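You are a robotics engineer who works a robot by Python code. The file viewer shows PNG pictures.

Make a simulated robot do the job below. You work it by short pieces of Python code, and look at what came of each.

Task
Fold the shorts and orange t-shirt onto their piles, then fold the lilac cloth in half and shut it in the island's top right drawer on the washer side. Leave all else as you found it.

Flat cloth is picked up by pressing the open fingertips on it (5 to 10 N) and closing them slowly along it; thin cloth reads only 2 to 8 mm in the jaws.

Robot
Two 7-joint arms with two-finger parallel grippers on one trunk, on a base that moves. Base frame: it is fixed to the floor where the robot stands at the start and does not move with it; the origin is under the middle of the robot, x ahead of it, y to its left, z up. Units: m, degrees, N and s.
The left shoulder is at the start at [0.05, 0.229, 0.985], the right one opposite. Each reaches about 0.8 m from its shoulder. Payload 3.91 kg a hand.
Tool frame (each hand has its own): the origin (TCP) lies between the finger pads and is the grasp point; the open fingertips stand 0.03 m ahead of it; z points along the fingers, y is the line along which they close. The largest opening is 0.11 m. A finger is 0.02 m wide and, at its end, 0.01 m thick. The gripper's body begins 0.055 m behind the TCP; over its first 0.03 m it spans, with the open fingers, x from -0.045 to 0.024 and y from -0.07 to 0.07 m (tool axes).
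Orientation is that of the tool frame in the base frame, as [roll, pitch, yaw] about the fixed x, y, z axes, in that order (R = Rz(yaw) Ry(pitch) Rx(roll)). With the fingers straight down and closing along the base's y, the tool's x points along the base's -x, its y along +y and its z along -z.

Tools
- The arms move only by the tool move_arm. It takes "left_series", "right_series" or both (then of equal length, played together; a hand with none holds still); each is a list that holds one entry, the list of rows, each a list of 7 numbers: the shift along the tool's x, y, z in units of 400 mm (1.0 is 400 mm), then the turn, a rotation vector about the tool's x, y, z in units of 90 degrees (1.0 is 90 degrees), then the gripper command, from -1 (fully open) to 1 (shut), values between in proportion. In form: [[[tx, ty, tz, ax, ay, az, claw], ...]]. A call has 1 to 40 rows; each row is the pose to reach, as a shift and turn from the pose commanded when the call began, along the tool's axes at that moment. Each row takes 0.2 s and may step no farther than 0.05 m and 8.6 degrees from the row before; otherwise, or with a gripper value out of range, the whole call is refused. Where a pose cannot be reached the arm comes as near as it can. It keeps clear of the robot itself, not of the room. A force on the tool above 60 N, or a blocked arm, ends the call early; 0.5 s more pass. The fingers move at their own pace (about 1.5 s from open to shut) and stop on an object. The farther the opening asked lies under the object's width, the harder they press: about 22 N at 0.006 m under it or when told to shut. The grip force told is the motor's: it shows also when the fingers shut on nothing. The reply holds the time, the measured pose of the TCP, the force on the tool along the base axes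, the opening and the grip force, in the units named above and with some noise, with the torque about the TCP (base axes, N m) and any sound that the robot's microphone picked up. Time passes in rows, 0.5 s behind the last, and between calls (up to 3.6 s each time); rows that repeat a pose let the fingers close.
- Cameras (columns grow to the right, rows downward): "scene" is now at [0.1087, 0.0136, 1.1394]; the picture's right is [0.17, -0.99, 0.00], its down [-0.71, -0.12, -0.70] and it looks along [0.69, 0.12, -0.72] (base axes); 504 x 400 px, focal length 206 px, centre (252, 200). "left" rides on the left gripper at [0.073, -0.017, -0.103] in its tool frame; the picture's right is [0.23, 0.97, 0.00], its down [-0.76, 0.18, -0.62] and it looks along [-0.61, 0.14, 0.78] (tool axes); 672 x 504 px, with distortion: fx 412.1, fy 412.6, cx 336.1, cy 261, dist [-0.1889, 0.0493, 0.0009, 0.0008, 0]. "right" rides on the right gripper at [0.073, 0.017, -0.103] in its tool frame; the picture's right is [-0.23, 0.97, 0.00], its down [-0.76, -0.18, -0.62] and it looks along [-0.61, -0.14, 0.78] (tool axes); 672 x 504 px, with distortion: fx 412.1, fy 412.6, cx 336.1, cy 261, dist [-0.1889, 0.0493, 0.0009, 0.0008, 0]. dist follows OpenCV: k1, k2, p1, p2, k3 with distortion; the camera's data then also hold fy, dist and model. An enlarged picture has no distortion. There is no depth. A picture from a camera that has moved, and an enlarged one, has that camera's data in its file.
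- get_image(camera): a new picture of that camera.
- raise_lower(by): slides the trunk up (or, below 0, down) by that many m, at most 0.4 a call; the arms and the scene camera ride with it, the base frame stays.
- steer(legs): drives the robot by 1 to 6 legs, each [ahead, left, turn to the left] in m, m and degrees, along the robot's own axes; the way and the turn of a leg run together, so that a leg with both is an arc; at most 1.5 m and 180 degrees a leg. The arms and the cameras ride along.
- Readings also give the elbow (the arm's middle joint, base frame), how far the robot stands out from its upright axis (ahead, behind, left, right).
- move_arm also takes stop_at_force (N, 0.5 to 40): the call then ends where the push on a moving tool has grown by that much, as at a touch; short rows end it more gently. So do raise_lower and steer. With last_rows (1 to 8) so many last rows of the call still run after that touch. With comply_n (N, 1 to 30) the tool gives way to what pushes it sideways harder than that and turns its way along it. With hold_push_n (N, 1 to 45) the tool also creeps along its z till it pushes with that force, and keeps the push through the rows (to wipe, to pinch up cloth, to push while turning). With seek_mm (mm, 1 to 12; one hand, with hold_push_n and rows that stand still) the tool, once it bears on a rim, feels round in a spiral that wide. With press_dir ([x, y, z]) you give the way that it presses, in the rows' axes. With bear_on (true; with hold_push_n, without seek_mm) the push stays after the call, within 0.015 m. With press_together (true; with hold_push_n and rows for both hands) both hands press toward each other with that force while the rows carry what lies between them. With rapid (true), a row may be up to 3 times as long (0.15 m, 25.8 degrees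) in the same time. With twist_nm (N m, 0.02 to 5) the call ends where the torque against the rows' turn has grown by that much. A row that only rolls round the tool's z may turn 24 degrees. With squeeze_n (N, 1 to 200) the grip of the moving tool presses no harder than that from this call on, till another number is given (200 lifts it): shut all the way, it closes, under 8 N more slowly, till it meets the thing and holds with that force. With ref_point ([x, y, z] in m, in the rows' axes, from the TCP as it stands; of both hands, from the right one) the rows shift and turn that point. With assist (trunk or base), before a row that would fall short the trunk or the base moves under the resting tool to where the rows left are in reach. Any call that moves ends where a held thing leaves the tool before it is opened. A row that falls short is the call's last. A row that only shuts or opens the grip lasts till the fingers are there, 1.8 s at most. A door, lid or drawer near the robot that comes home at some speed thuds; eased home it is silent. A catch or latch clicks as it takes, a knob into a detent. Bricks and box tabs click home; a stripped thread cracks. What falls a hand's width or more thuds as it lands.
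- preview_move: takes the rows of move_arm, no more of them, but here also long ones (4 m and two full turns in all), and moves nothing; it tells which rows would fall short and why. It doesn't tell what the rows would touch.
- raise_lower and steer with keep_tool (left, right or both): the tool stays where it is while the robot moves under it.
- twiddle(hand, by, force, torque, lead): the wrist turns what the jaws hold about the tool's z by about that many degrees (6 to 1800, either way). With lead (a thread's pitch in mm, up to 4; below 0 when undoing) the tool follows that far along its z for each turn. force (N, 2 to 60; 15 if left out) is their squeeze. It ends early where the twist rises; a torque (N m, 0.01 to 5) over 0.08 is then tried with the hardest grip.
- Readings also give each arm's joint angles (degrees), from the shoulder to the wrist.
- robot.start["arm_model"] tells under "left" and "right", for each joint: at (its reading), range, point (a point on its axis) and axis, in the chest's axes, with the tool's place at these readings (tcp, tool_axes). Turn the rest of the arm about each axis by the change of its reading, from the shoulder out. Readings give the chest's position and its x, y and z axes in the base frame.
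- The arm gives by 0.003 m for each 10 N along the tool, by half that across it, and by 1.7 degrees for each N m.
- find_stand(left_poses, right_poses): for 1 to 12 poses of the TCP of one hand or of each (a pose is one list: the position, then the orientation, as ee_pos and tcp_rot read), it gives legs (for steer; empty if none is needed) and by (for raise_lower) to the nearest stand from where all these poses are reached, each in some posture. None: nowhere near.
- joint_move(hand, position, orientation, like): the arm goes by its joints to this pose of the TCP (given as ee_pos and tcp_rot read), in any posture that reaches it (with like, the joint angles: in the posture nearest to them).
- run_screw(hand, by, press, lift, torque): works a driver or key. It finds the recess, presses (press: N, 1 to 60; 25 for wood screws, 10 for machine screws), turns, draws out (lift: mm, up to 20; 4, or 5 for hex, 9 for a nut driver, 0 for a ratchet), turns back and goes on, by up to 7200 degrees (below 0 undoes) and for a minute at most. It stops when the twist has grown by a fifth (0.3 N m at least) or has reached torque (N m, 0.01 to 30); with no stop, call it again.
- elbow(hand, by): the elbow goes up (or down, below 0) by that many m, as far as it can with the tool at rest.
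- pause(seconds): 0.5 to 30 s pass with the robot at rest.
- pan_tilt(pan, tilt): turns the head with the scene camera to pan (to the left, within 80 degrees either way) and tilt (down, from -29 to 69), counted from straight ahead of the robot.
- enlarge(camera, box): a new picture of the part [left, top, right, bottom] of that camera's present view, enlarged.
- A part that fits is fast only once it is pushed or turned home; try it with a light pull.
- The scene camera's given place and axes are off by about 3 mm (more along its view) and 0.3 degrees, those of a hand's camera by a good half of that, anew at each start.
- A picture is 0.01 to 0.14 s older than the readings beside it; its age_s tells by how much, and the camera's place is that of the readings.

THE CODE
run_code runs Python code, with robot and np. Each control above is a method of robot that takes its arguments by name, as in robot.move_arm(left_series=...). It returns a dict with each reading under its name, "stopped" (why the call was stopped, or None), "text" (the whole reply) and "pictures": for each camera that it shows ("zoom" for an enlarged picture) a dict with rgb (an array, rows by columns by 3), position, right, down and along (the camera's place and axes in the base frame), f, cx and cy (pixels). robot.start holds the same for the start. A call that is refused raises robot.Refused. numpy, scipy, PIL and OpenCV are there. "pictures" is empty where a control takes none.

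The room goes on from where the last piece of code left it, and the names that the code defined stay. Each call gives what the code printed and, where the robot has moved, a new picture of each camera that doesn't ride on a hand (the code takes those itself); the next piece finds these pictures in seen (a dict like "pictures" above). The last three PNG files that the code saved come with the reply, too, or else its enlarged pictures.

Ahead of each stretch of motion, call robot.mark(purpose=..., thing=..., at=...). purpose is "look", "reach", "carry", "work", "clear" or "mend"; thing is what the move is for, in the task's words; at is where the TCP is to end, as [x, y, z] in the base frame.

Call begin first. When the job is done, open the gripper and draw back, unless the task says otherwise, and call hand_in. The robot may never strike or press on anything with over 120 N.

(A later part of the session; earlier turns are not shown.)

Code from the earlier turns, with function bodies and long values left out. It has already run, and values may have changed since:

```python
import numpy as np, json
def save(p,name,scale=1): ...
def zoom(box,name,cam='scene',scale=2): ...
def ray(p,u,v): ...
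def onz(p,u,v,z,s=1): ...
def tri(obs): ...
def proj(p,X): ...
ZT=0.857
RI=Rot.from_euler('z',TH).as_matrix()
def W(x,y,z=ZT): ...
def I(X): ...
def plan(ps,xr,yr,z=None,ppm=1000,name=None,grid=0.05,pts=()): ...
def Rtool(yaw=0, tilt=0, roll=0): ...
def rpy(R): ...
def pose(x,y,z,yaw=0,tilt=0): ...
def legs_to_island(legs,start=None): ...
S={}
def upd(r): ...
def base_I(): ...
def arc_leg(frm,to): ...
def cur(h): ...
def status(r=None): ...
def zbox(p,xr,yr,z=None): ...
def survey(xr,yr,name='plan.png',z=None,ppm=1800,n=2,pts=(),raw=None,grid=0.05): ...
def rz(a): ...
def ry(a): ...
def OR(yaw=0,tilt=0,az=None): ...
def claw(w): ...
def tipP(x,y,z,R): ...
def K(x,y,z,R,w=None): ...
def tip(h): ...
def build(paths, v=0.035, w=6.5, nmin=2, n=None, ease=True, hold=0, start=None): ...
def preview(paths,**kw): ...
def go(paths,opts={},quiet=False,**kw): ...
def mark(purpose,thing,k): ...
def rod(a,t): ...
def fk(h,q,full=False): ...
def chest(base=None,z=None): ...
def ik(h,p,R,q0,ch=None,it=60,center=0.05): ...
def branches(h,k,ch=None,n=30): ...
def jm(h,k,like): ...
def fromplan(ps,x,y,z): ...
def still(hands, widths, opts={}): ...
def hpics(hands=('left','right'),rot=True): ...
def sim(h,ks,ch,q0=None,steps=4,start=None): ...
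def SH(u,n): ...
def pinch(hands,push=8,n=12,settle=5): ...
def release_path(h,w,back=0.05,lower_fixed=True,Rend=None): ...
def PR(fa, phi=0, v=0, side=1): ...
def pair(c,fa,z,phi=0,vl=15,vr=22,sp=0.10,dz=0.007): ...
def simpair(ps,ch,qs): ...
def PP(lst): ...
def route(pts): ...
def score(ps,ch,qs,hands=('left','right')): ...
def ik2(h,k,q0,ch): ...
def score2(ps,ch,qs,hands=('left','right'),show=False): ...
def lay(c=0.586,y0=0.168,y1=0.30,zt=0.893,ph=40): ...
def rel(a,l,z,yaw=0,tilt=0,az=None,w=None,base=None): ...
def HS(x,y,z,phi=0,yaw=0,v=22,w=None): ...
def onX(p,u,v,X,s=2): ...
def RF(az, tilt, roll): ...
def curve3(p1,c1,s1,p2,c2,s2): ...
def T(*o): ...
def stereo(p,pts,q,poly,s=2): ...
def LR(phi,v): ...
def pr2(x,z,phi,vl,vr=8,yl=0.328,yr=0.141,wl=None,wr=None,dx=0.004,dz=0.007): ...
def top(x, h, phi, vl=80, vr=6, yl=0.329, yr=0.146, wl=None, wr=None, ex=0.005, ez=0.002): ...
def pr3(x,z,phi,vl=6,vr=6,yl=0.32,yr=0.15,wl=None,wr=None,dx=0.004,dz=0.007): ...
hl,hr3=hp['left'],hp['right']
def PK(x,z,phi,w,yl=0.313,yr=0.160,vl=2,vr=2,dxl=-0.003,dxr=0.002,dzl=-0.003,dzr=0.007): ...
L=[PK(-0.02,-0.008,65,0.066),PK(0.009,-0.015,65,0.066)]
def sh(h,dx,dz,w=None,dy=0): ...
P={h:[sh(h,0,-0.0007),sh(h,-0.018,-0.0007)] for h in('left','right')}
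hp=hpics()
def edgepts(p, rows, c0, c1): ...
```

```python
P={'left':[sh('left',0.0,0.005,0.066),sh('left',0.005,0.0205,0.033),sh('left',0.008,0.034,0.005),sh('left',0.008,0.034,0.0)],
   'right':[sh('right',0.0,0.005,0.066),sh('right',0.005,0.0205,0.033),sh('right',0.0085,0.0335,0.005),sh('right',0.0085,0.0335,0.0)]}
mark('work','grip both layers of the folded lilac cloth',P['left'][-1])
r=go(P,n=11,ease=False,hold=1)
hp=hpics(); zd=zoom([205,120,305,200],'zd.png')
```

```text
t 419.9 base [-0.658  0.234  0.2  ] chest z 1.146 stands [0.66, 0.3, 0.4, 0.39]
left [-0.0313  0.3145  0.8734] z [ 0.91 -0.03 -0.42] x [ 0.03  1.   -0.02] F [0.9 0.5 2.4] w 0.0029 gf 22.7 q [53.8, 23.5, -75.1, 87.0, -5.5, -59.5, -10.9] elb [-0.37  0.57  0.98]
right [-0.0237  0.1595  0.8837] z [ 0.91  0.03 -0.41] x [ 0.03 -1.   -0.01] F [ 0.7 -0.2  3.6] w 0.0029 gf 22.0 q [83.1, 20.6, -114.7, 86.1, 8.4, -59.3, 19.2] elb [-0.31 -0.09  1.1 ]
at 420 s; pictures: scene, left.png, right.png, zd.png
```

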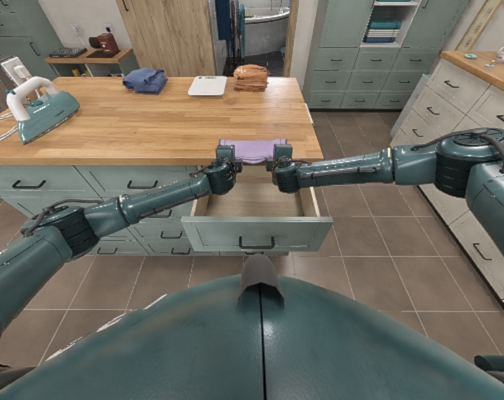

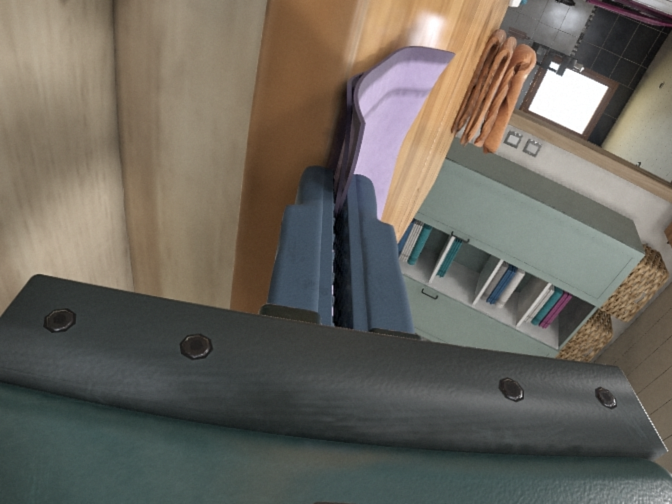

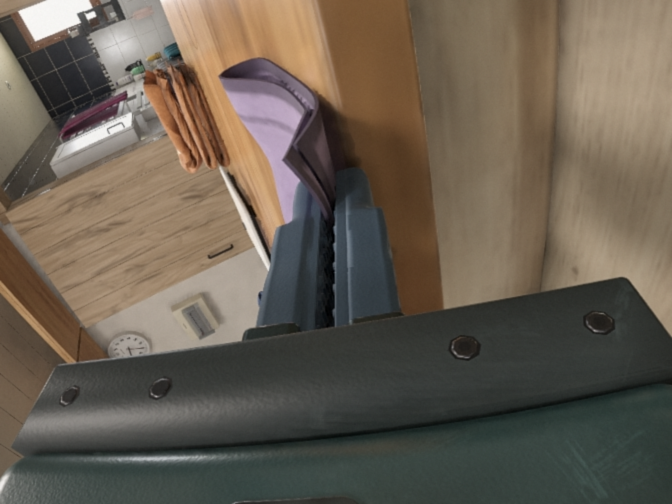

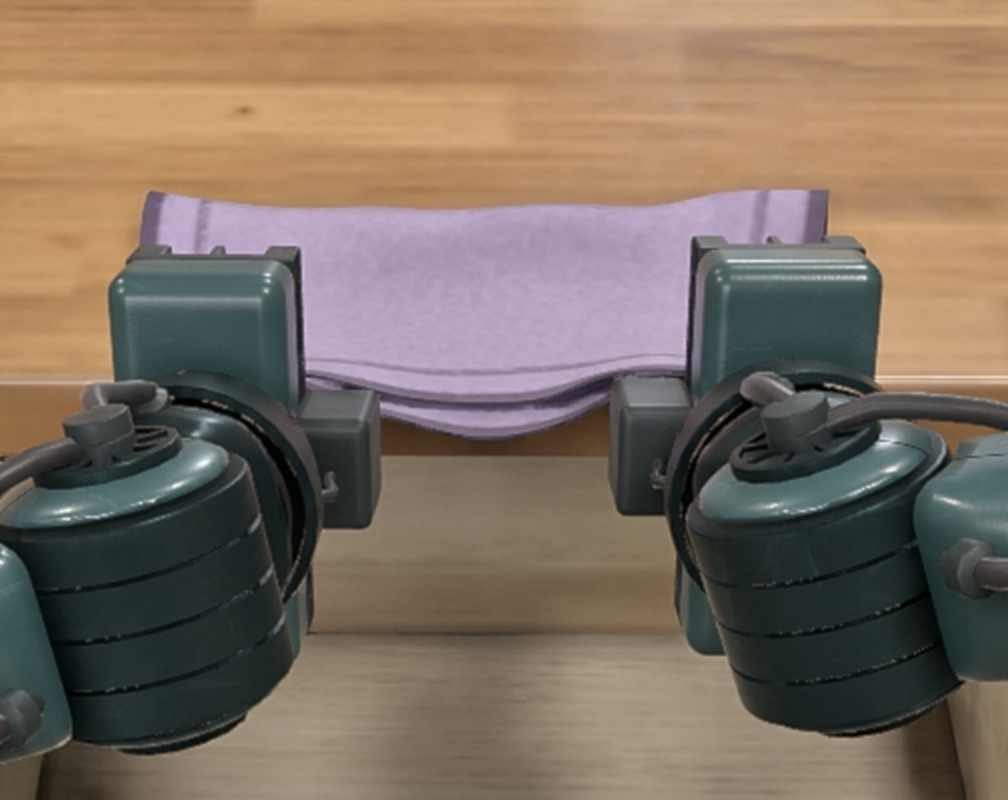

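```python
L=[PK(-0.02,0.035,58,0,yl=0.312,yr=0.159),PK(-0.07,0.055,48,0,yl=0.308,yr=0.155,vl=1,vr=1),PK(-0.085,0.01,42,0,yl=0.304,yr=0.151,vl=0,vr=0),PK(-0.06,-0.04,42,0,yl=0.3035,yr=0.1505,vl=0,vr=0)]
P=PP(L); preview(P,v=0.02)
mark('carry','folded lilac cloth into the drawer',PK(-0.06,-0.165,32,0)[0])
r=go(P,v=0.02)
hp=hpics(); zd=zoom([170,115,340,250],'zd.png')
```

```text
11 rows; every row is in reach
t 422.6 base [-0.658  0.234  0.2  ] chest z 1.1457 stands [0.6, 0.3, 0.39, 0.4]
left [-0.0824  0.3031  0.8354] z [ 0.67 -0.   -0.74] x [0.01 1.   0.  ] F [0.1 0.4 0.3] w 0.0029 gf 22.4 q [55.7, 22.0, -74.6, 89.5, 20.1, -72.6, -21.8] elb [-0.36  0.56  0.98]
right [-0.0788  0.1498  0.845 ] z [ 0.66  0.01 -0.75] x [ 0.01 -1.   -0.01] F [ 0.5 -0.2  0.4] w 0.0029 gf 22.1 q [86.7, 23.0, -114.9, 91.5, 38.6, -57.5, 4.4] elb [-0.31 -0.1   1.12]
at 423 s; pictures: scene, left.png, right.png, zd.png
```

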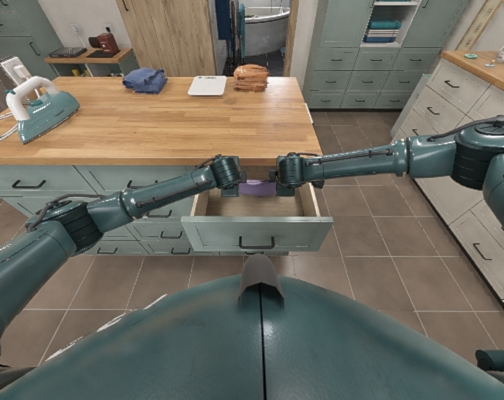

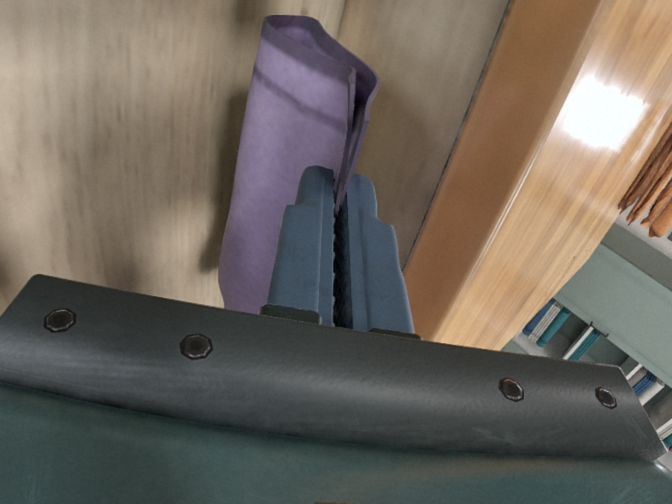

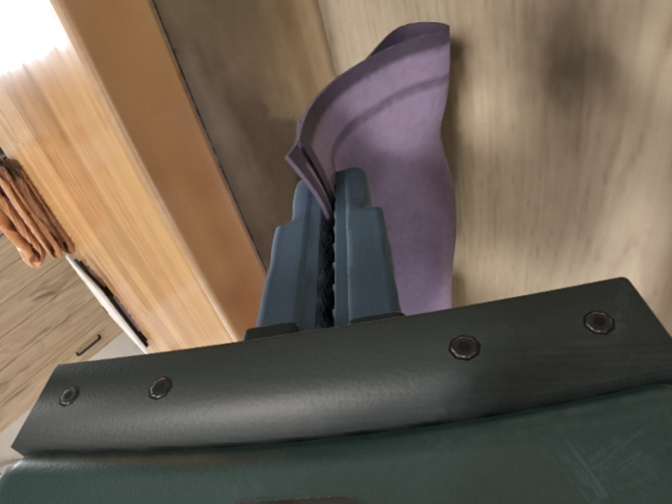

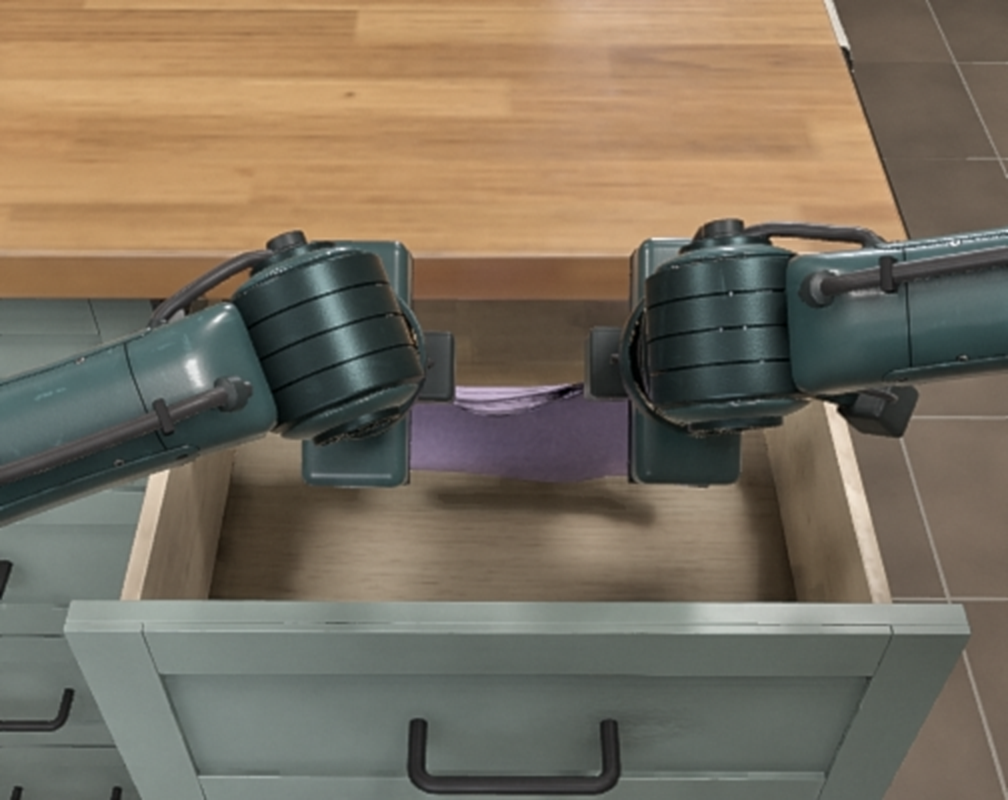

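```python
p,R=cur('right')
for uv in [(918,392),(903,435),(855,430),(838,405),(910,385)]:
    o,d=ray(zd,uv[0]/2,uv[1]/2); ot=R.T@(o-p); dt=R.T@d
    print(uv,[(ot+dt*(z-ot[2])/dt[2]).round(3) for z in(-0.095,-0.115,-0.135)])
def line2(obs):
    A=[];b=[]
    for p,u,v,s in obs:
        o,d=ray(p,u/s,v/s); oi=I(o); di=RI.T@d; n=np.array([di[2],-di[0]]); n/=np.linalg.norm(n); A.append(n); b.append(n@oi[[0,2]])
    return np.linalg.lstsq(np.array(A),np.array(b),rcond=None)[0].round(4)
print('floor/back L',line2([(hl,165,100,1),(hp['left'],341,20,1)]),'R',line2([(hr3,501,100,1),(hp['right'],323,30,1)]))
print('fold ends'); 
T((hp['left'],220,268,1),(hp['right'],456,200,1)); 
for uv in [(420,468),(540,481),(620,476)]: print(uv,[onX(zd,*uv,x).round(3) for x in(-0.06,-0.045,-0.03)])
zl=zoom([200,0,420,165],'zl.png',cam='left'); zr=zoom([270,0,490,165],'zr.png',cam='right')
```

```text
(918, 392) [array([ 0.108,  0.02 , -0.095]), array([ 0.101,  0.021, -0.115]), array([ 0.093,  0.022, -0.135])]
(903, 435) [array([ 0.101,  0.039, -0.095]), array([ 0.094,  0.04 , -0.115]), array([ 0.087,  0.04 , -0.135])]
(855, 430) [array([ 0.079,  0.037, -0.095]), array([ 0.073,  0.038, -0.115]), array([ 0.067,  0.038, -0.135])]
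(838, 405) [array([ 0.072,  0.026, -0.095]), array([ 0.066,  0.027, -0.115]), array([ 0.06 ,  0.028, -0.135])]
(910, 385) [array([ 0.104,  0.016, -0.095]), array([ 0.097,  0.018, -0.115]), array([ 0.09 ,  0.019, -0.135])]
floor/back L [0.0673 0.6615] R [0.0809 0.6671]
fold ends
[-0.0601  0.205   0.7357] [0.0012 0.0012]
(420, 468) [array([-0.06 ,  0.277,  0.741]), array([-0.045,  0.279,  0.725]), array([-0.03 ,  0.28 ,  0.708])]
(540, 481) [array([-0.06 ,  0.204,  0.73 ]), array([-0.045,  0.203,  0.713]), array([-0.03 ,  0.202,  0.695])]
(620, 476) [array([-0.06 ,  0.156,  0.735]), array([-0.045,  0.153,  0.718]), array([-0.03 ,  0.151,  0.701])]
at 423 s; pictures: zl.png, zr.png
```

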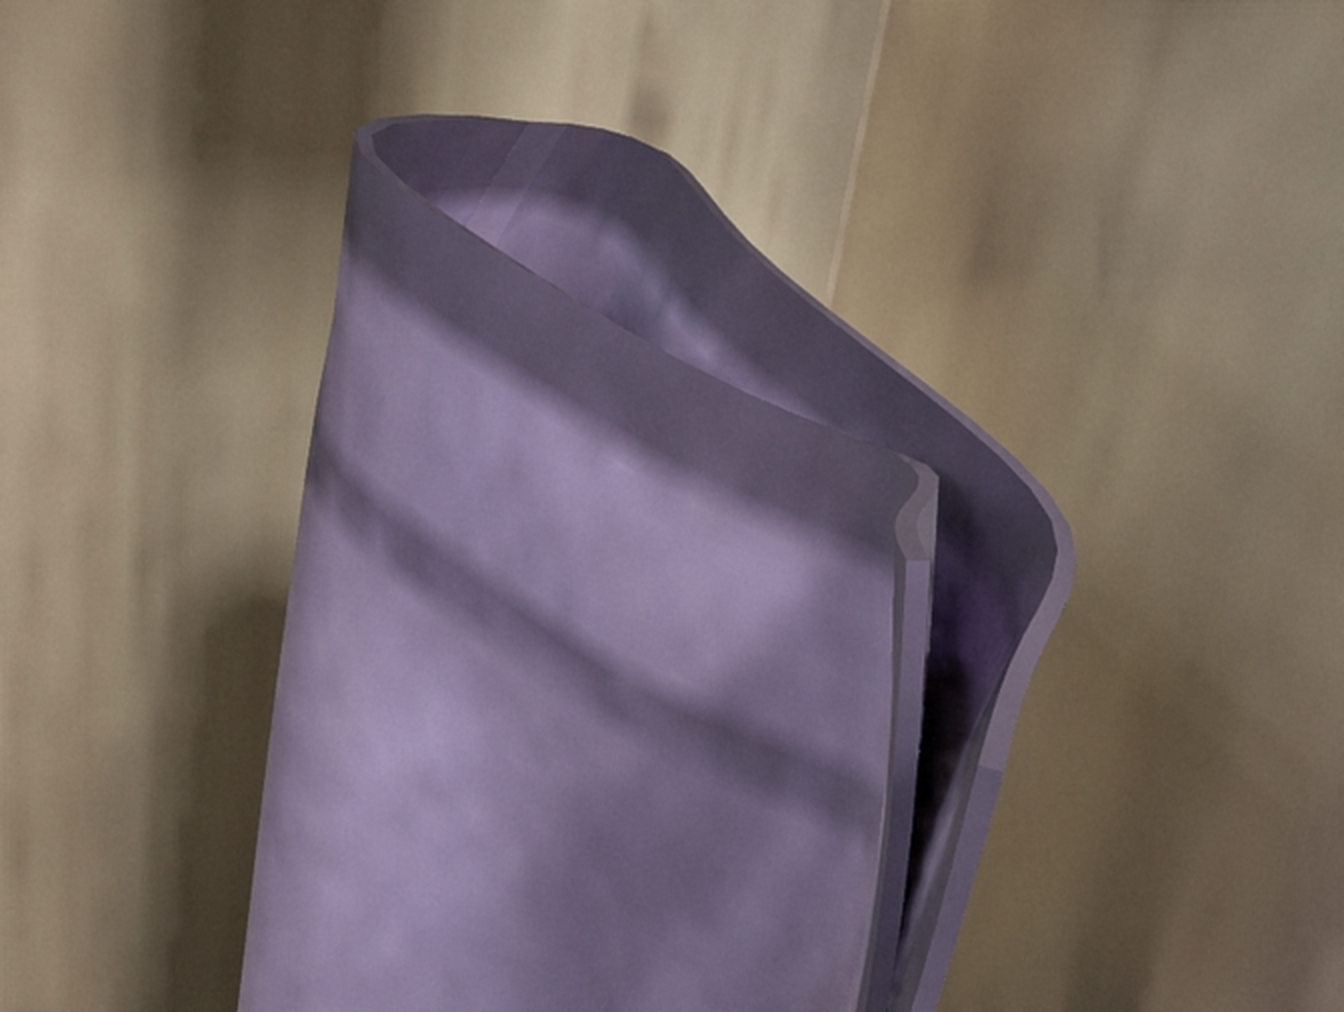

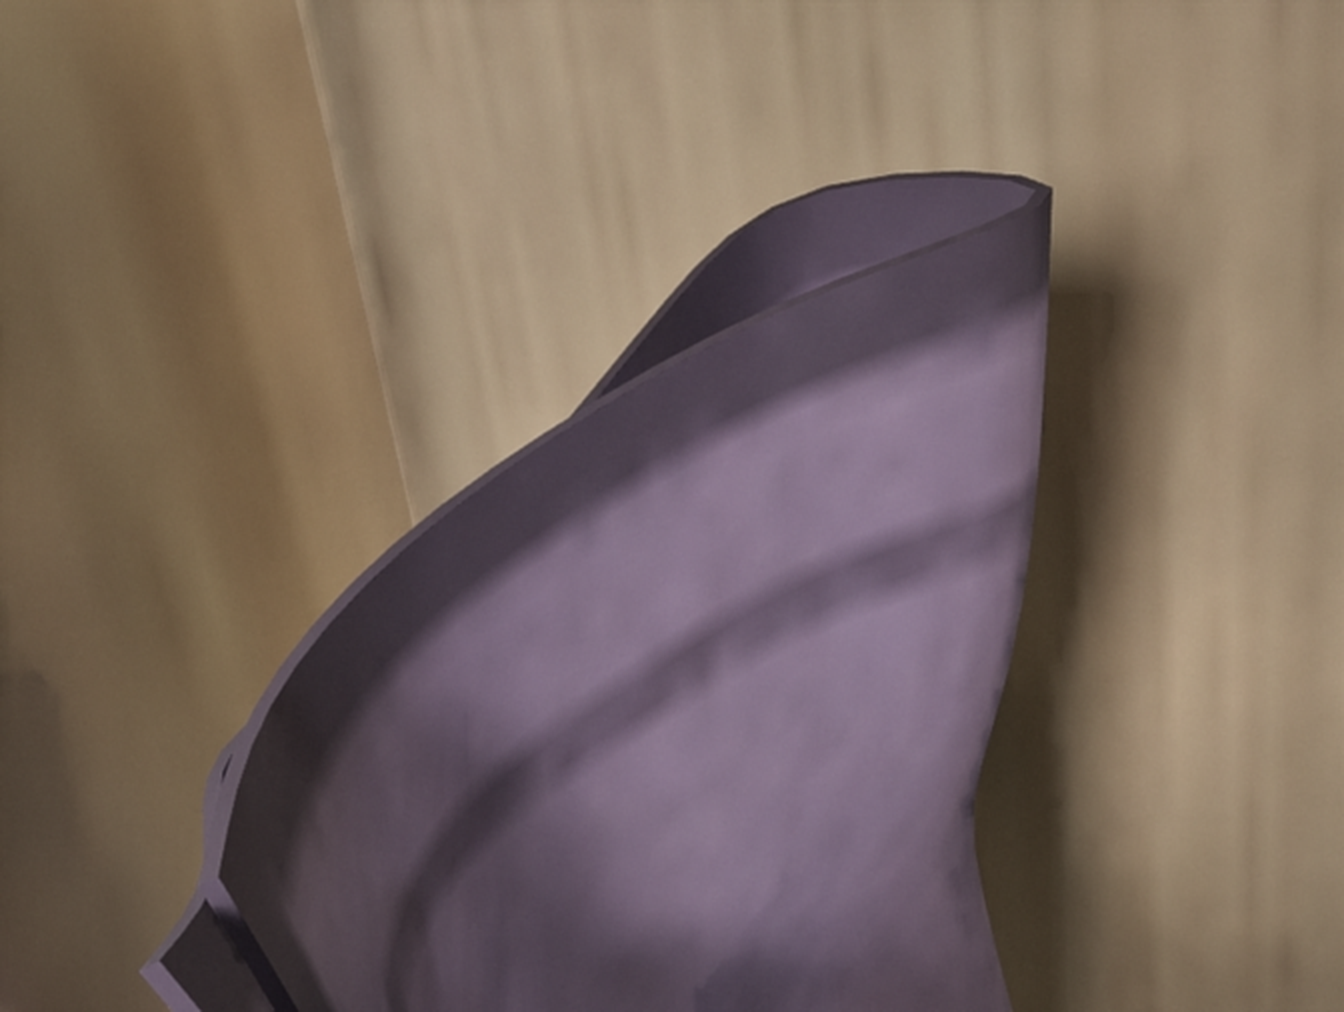

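```python
def DK(x,h,phi,w=0): return PK(x,-0.194+h,phi,w,yl=0.303,yr=0.151,vl=0,vr=0,dxr=0.005)
L=[DK(-0.03,0.118,48),DK(0.011,0.097,52),DK(0.010,0.086,51)]
L2=[DK(-0.02,0.075,45),DK(-0.048,0.052,38),DK(-0.061,0.024,32)]
preview(PP(L+L2),v=0.02)
mark('carry','folded lilac cloth into the drawer',L2[-1][0])
r=go(PP(L),v=0.02,quiet=True)
hq=hpics()
print(S['left_contact_force'],S['right_contact_force'])
r=go(PP(L2),opts=dict(stop_at_force=6),v=0.012)
hp=hpics(); zd=zoom([170,115,340,250],'zd.png')
```

```text
12 rows; every row is in reach
[0.4, 0.5, -0.1] [0.6, 0.1, 0.9]
t 429.6 base [-0.658  0.234  0.2  ] chest z 1.1458 stands [0.61, 0.3, 0.35, 0.36]
left [-0.0795  0.3025  0.7099] z [ 0.53 -0.   -0.85] x [-0.  1. -0.] F [0.3 0.3 0.6] w 0.0029 gf 21.5 q [50.3, 14.0, -77.6, 66.2, 24.5, -58.8, -26.2] elb [-0.37  0.52  0.95]
right [-0.073   0.1511  0.7195] z [ 0.53  0.   -0.85] x [ 0. -1.  0.] F [ 0.2 -0.5  0.4] w 0.0029 gf 21.8 q [74.5, 13.7, -118.6, 68.2, 46.2, -45.1, -3.5] elb [-0.31 -0.05  1.06]
at 430 s; pictures: scene, left.png, right.png, zd.png
```

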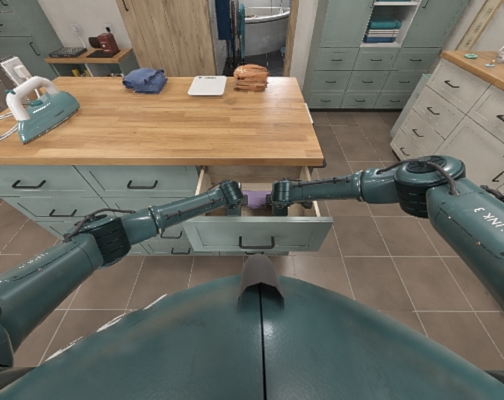

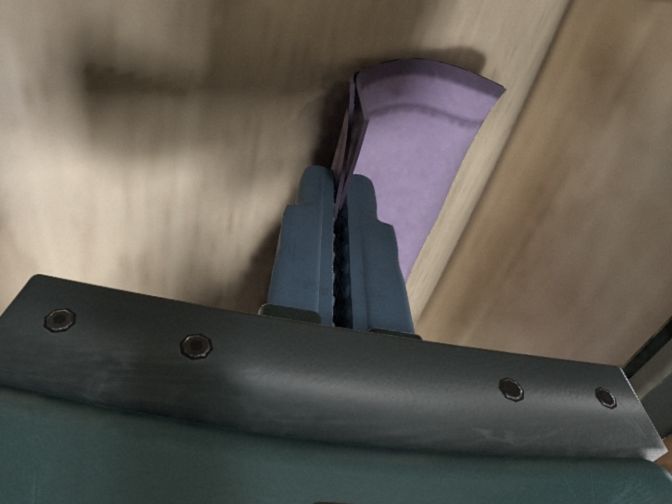

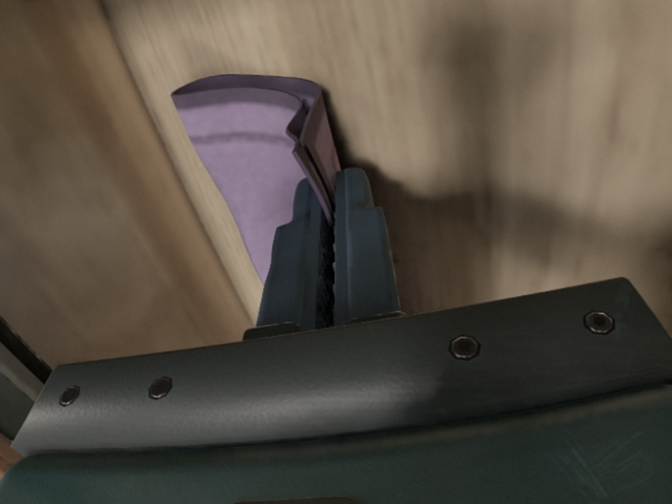

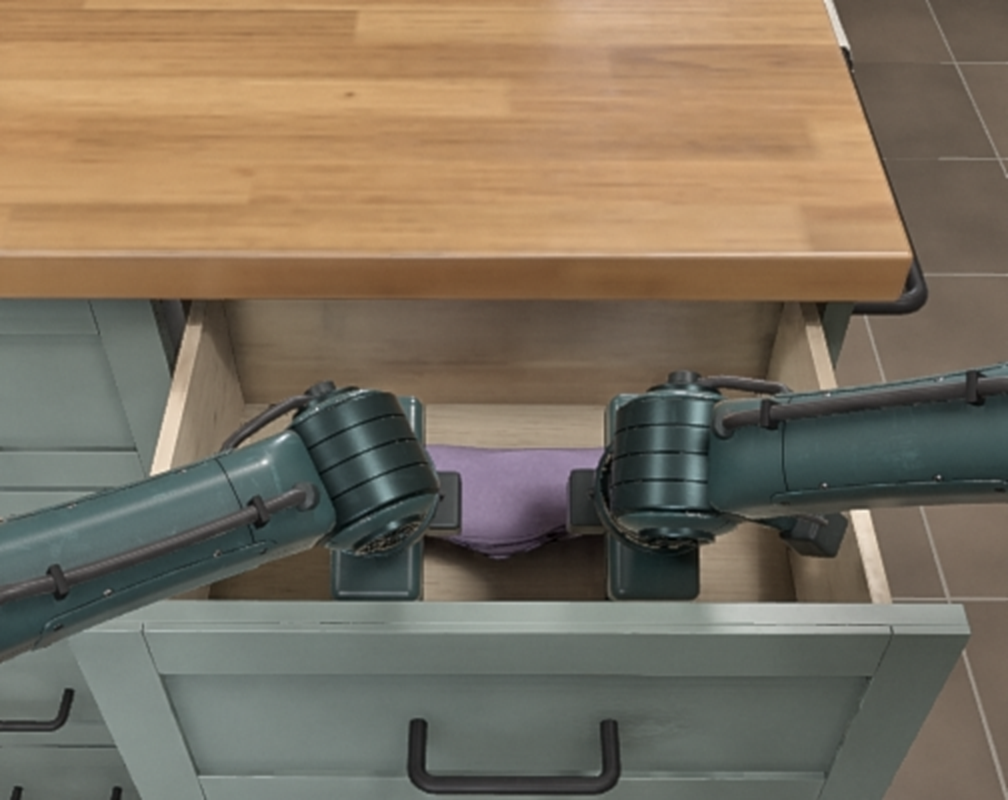

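```python
L=[DK(-0.061,0.024,32,0.026),DK(-0.061,0.024,32,0.026),DK(-0.074,0.043,32,0.028),DK(-0.076,0.075,27,0.03),DK(-0.075,0.125,25,0.03)]
mark('clear','let go of the lilac cloth in the drawer',L[-1][0])
r=go(PP(L),v=0.016)
hp=hpics(); zd=zoom([185,150,325,240],'zd.png')
```

```text
t 432.6 base [-0.658  0.234  0.2  ] chest z 1.145 stands [0.61, 0.3, 0.38, 0.39]
left [-0.091   0.3036  0.8127] z [ 0.42 -0.   -0.91] x [-0.  1. -0.] F [0.2 0.2 0.3] w 0.0297 gf 0.0 q [57.7, 18.6, -71.8, 80.6, 37.7, -77.3, -31.1] elb [-0.35  0.55  0.99]
right [-0.0828  0.151   0.8221] z [ 0.43  0.   -0.9 ] x [ 0. -1.  0.] F [ 0.3 -0.2 -0.2] w 0.0297 gf 0.1 q [87.1, 19.5, -114.3, 81.1, 63.9, -55.5, -13.9] elb [-0.31 -0.08  1.12]
at 433 s; pictures: scene, left.png, right.png, zd.png
```

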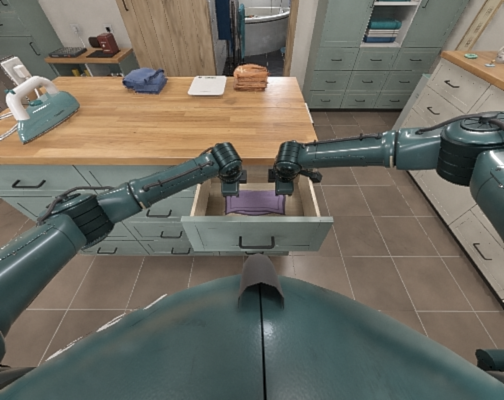

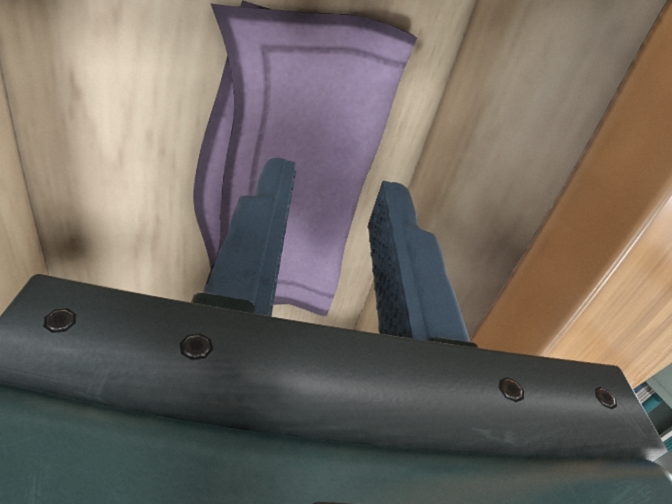

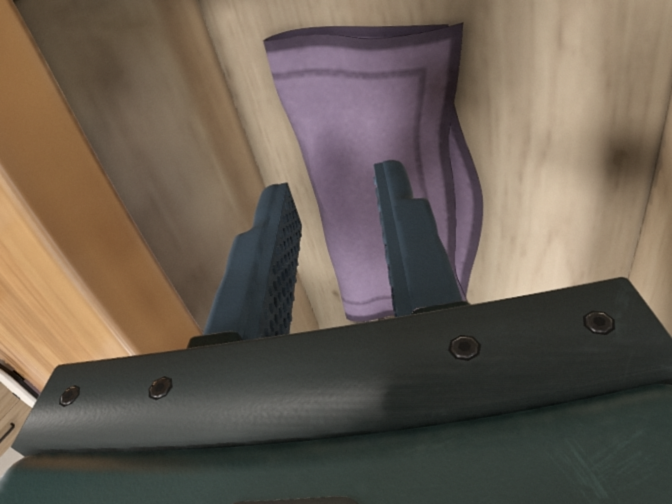

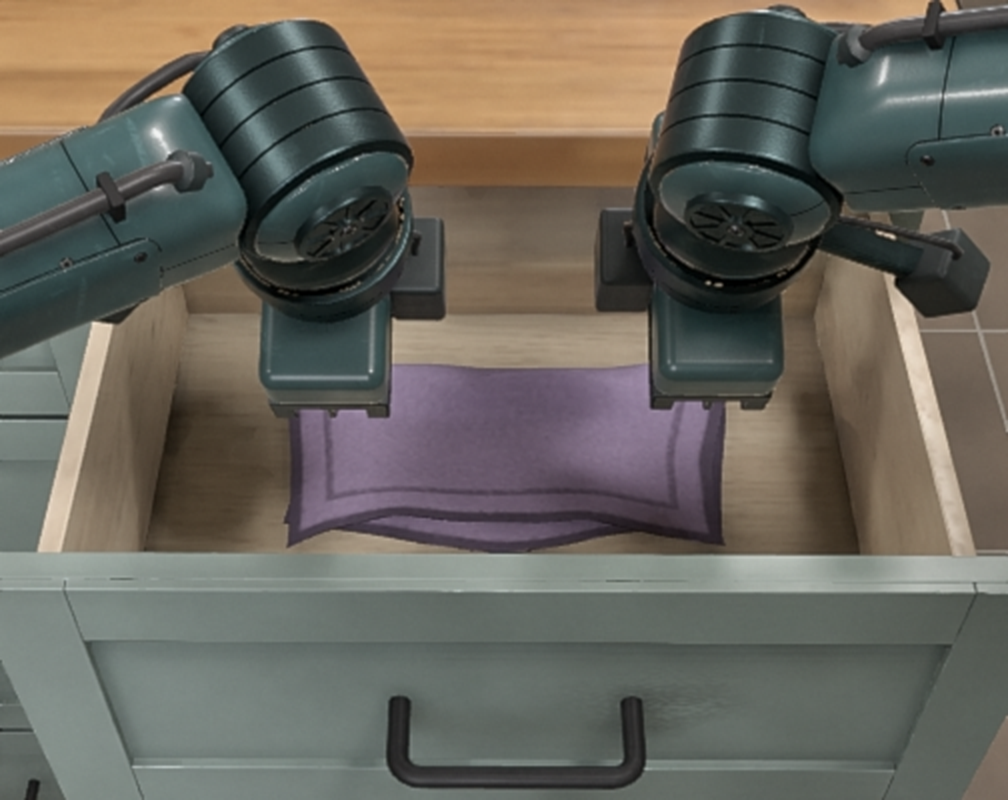

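```python
zf=0.664
for n,uv in dict(A=(287,547),B=(284,520),C=(724,545),midtop=(500,521),midbot=(510,552),fold=(520,369)).items(): print(n,I(onz(zd,*uv,zf,2)).round(3))
for n,uv in dict(A=(211,4),B=(243,2),foldL=(416,38),foldR=(327,315)).items(): print('L',n,I(onz(hp['left'],*uv,zf+(0.008 if 'fold' in n else 0))).round(3))
for n,uv in dict(C=(463,23),D=(447,24),foldR=(264,40),foldL=(346,318)).items(): print('R',n,I(onz(hp['right'],*uv,zf+0.007+(0.008 if 'fold' in n else 0))).round(3))
zl=zoom([170,0,450,210],'zl.png',cam='left'); zr=zoom([240,0,520,210],'zr.png',cam='right')
```

```text
A [-0.1    0.339  0.664]
B [-0.082  0.342  0.664]
C [-0.097  0.111  0.664]
midtop [-0.082  0.228  0.664]
midbot [-0.102  0.223  0.664]
fold [0.026 0.216 0.664]
L A [-0.106  0.345  0.664]
L B [-0.089  0.348  0.664]
L foldL [0.02  0.347 0.672]
L foldR [0.02  0.093 0.672]
R C [-0.096  0.119  0.671]
R D [-0.087  0.119  0.671]
R foldR [0.026 0.11  0.679]
R foldL [0.03  0.367 0.679]
at 433 s; pictures: zl.png, zr.png
```

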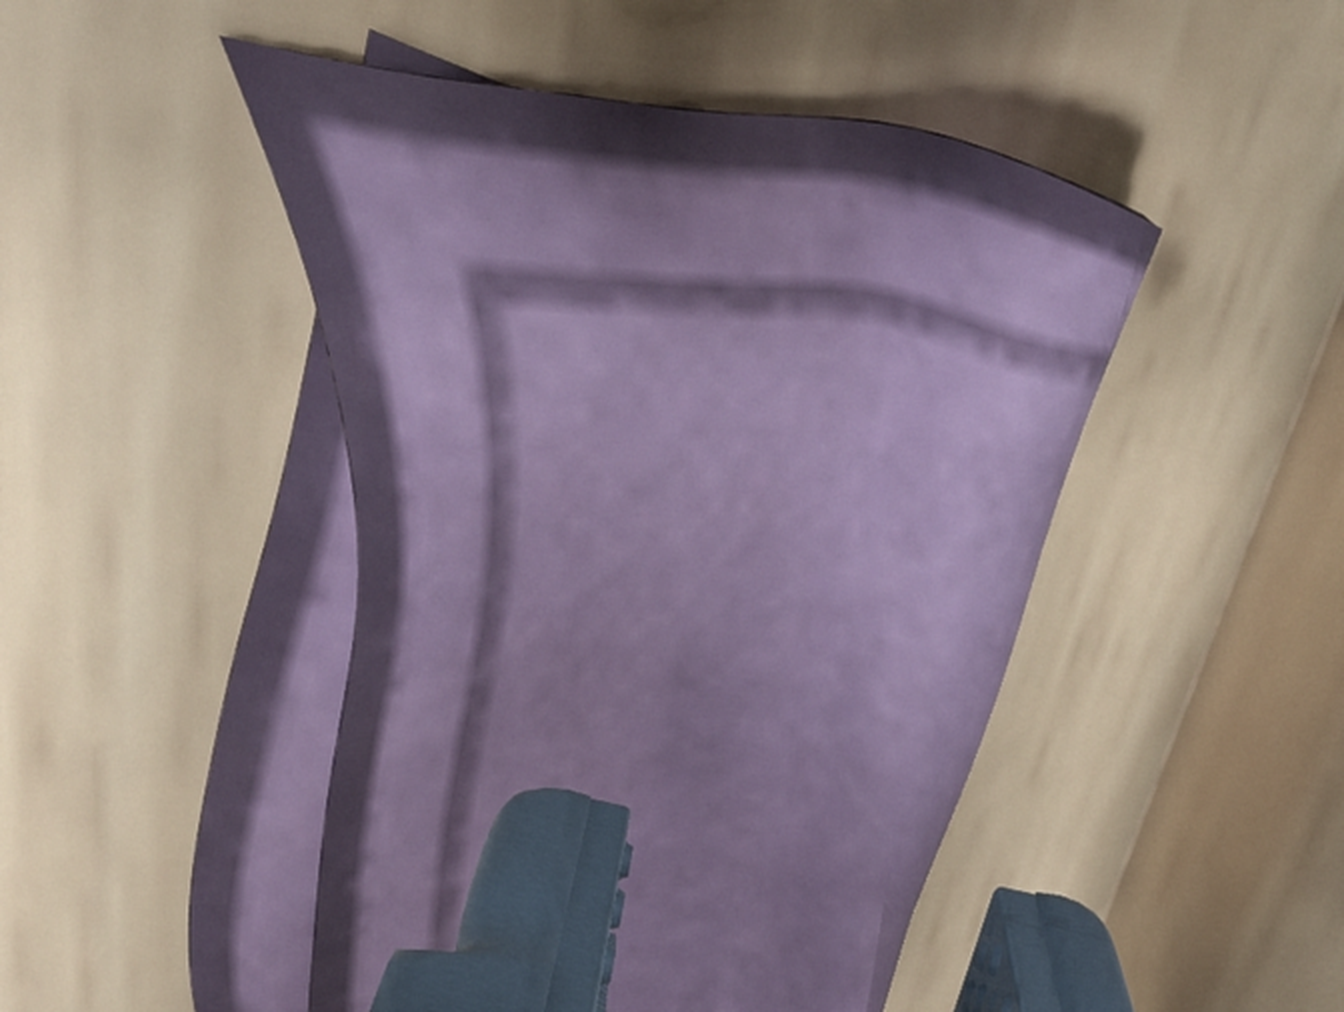

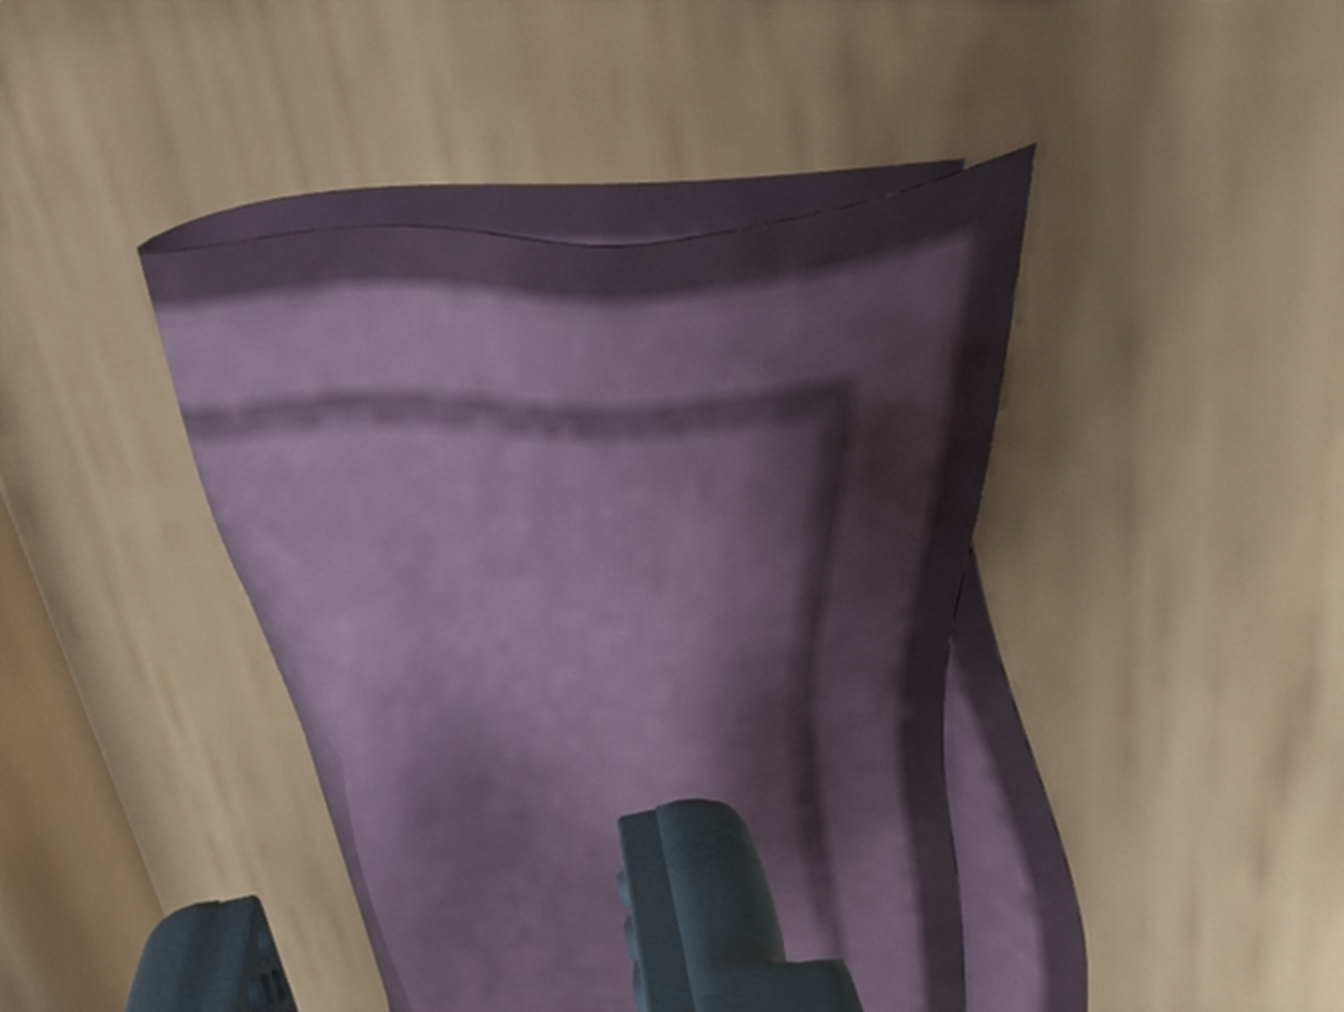

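```python
Pl=[K(-0.085,0.30,0.86,PR(90,30,0,1),0.022),K(-0.14,0.29,0.895,PR(90,42,0,1),0.012),K(-0.24,0.26,0.885,PR(90,54,0,1),0.004),K(-0.283,0.235,0.825,PR(90,60,0,1),0.004),K(-0.262,0.226,0.768,PR(90,62,0,1),0.004)]
Pr=[K(-0.078,0.15,0.87,PR(-90,28,0,-1),0.03),K(-0.10,0.12,0.915,PR(-90,35,3,-1),0.04),K(-0.14,0.07,0.945,PR(-90,42,6,-1),0.05),K(-0.165,0.035,0.955,PR(-90,45,8,-1),0.06),K(-0.18,0.02,0.96,PR(-90,46,8,-1),0.07)]
P={'left':Pl,'right':Pr}; r=preview(P)
if 'every row' in r['text']:
    mark('reach','front of the top right drawer',Pl[-1])
    r=go(P)
    zd=zoom([185,150,335,270],'zd.png')
```

```text
14 rows; every row is in reach
t 435.8 base [-0.658  0.234  0.2  ] chest z 1.1464 stands [0.51, 0.3, 0.34, 0.57]
left [-0.2888  0.2268  0.7817] z [ 0.88 -0.   -0.47] x [0.01 1.   0.  ] F [0.4 0.1 0.6] w 0.0055 gf 0.2 q [43.8, 13.5, -105.3, 107.5, -21.4, -98.4, 12.2] elb [-0.4   0.52  0.92]
right [-0.2     0.0159  0.9814] z [ 0.71  0.14 -0.69] x [ 0.1  -0.99 -0.1 ] F [ 0.6 -0.   0.2] w 0.0697 gf 0.1 q [106.6, 66.7, -116.1, 134.3, 41.9, -57.0, -8.2] elb [-0.47 -0.27  1.18]
at 436 s; pictures: scene, zd.png
```

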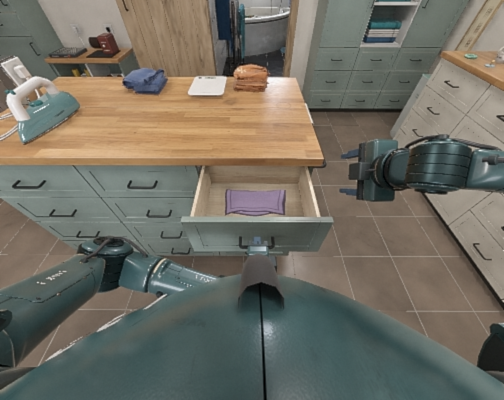

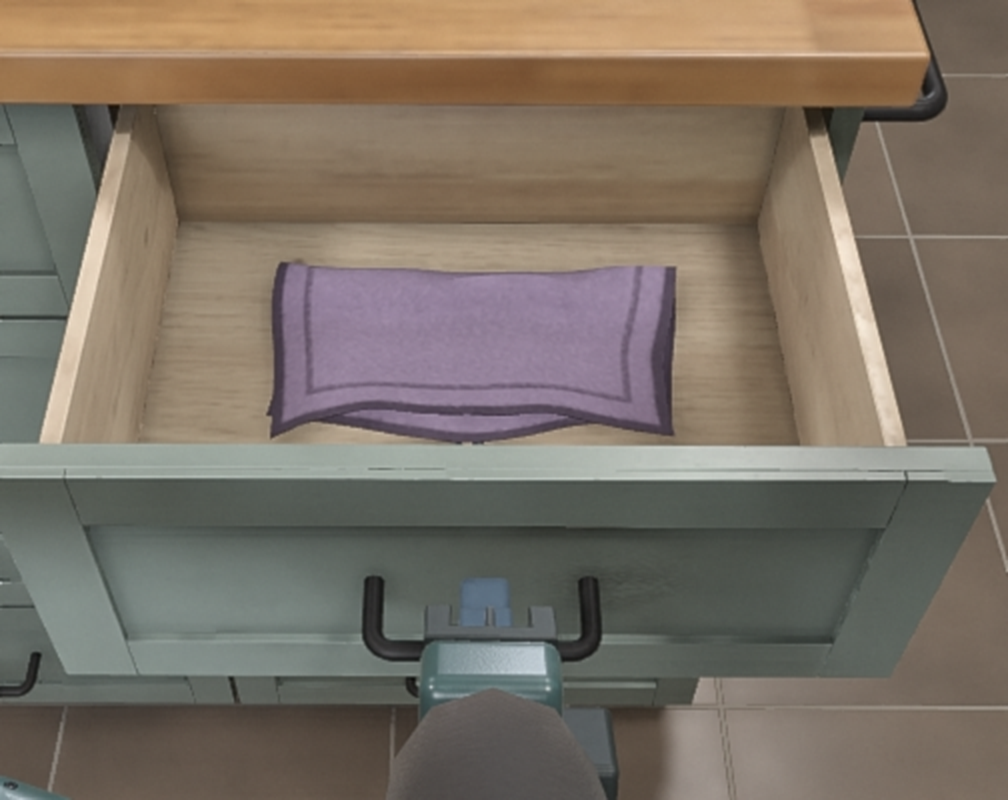

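```python
k1=K(-0.018,0.226,0.768,PR(90,62,0,1),0.004); k2=K(0.016,0.226,0.768,PR(90,62,0,1),0.004)
mark('work','push the top right drawer shut',K(0.006,0.226,0.768,PR(90,62,0,1)))
r=go({'left':[k1]},v=0.018)
r=go({'left':[k2]},opts=dict(stop_at_force=12),n=12,ease=False)
print(tip('left'))
zd=zoom([180,150,330,230],'zd.png')
```

```text
t 439.4 base [-0.658  0.234  0.2  ] chest z 1.1457 stands [0.65, 0.3, 0.3, 0.57]
left [-0.0446  0.2264  0.7817] z [ 0.88  0.   -0.47] x [-0.  1. -0.] F [-2.   1.4 -1.6] w 0.0048 gf 0.0 q [57.7, 5.3, -94.2, 64.8, -5.3, -59.8, 6.9] elb [-0.35  0.47  0.98]
right [-0.2002  0.0161  0.9812] z [ 0.71  0.14 -0.69] x [ 0.1  -0.99 -0.1 ] F [ 0.4 -0.3  0.7] w 0.0697 gf 0.0 q [106.7, 66.6, -116.0, 134.4, 42.1, -57.1, -8.3] elb [-0.47 -0.27  1.18]
STOPPED: stopped in row 12 (left hand): the force on the tool changed by as much as was asked; the commanded pose now lies on the row's line, as far along as the tool got
heard click
t 442.3 base [-0.658  0.234  0.2  ] chest z 1.1457 stands [0.67, 0.3, 0.3, 0.57]
left [-0.0202  0.2254  0.782 ] z [ 0.88  0.   -0.47] x [-0.01  1.    0.  ] F [-3.   1.3  1.6] w 0.0042 gf 0.0 q [58.4, 2.3, -93.0, 56.9, -4.4, -54.9, 5.6] elb [-0.34  0.46  0.98]
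right [-0.2003  0.0162  0.9812] z [ 0.71  0.14 -0.69] x [ 0.1  -0.99 -0.1 ] F [ 0.2 -0.5  0.5] w 0.0697 gf 0.0 q [106.7, 66.6, -116.0, 134.4, 42.1, -57.1, -8.3] elb [-0.47 -0.27  1.18]
[0.0063 0.2256 0.7679]
at 442 s; pictures: scene, zd.png
```

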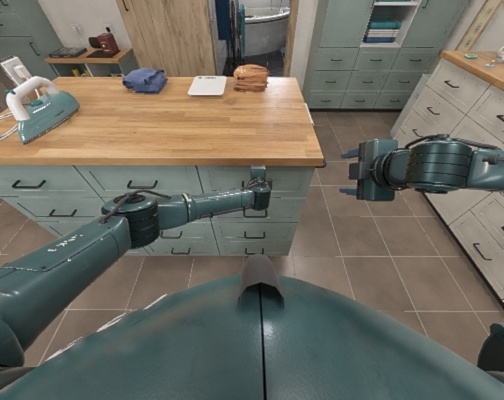

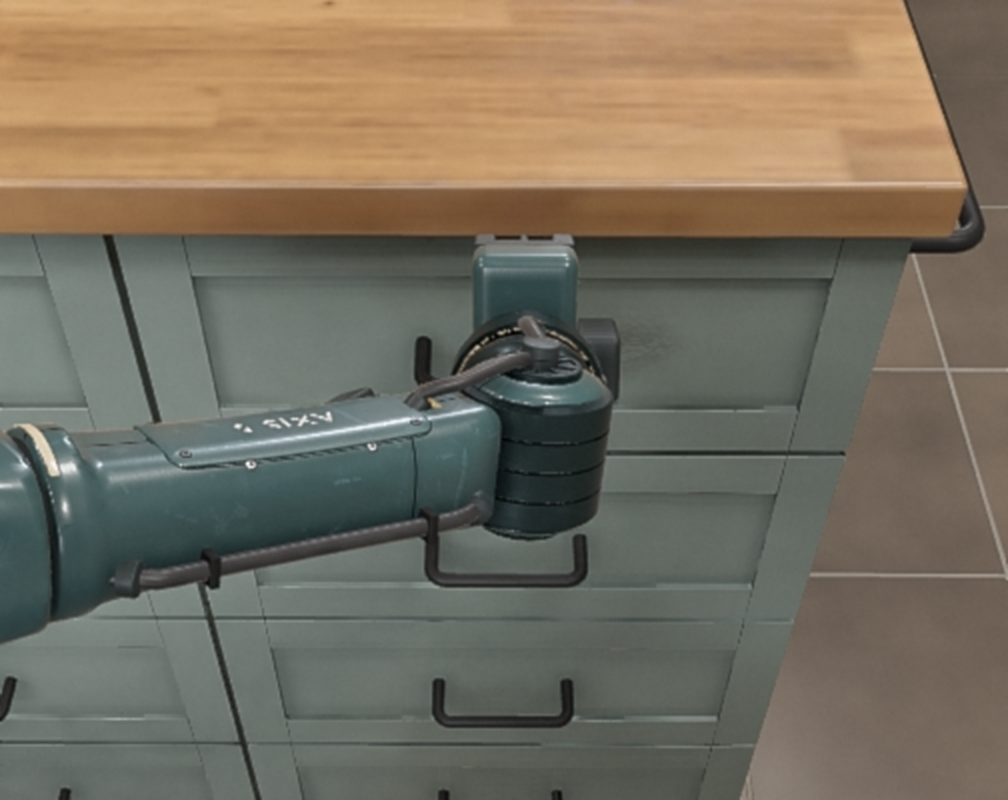

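```python
Pl=[K(-0.04,0.228,0.787,PR(90,62,0,1),0.01),K(-0.13,0.30,0.85,PR(90,55,4,1),0.04),K(-0.19,0.43,0.92,PR(90,46,8,1),0.07)]
P={'left':Pl}; r=preview(P)
if 'every row' in r['text']:
    mark('clear','draw back from the shut drawer',Pl[-1])
    r=go(P)
    zd=zoom([195,145,325,255],'zd.png')
    z1=zoom([112,55,182,105],'z1.png'); z2=zoom([180,50,280,110],'z2.png')
    print('bar',onX(zd,475,313,-0.013))
```

```text
12 rows; every row is in reach
t 445.0 base [-0.658  0.234  0.2  ] chest z 1.1449 stands [0.51, 0.3, 0.56, 0.57]
left [-0.21    0.4356  0.9408] z [ 0.71 -0.15 -0.69] x [ 0.11  0.99 -0.1 ] F [ 0.3 -0.   0.1] w 0.0704 gf 0.1 q [69.2, 65.1, -84.4, 134.6, 31.6, -64.6, -13.2] elb [-0.47  0.74  1.09]
right [-0.2002  0.0161  0.9812] z [ 0.71  0.14 -0.69] x [ 0.1  -0.99 -0.1 ] F [ 0.3 -0.2  0.9] w 0.0697 gf 0.0 q [106.8, 66.7, -116.0, 134.4, 42.2, -57.1, -8.4] elb [-0.47 -0.27  1.18]
bar [-0.013   0.2222  0.7218]
at 445 s; pictures: scene, zd.png, z1.png, z2.png
```

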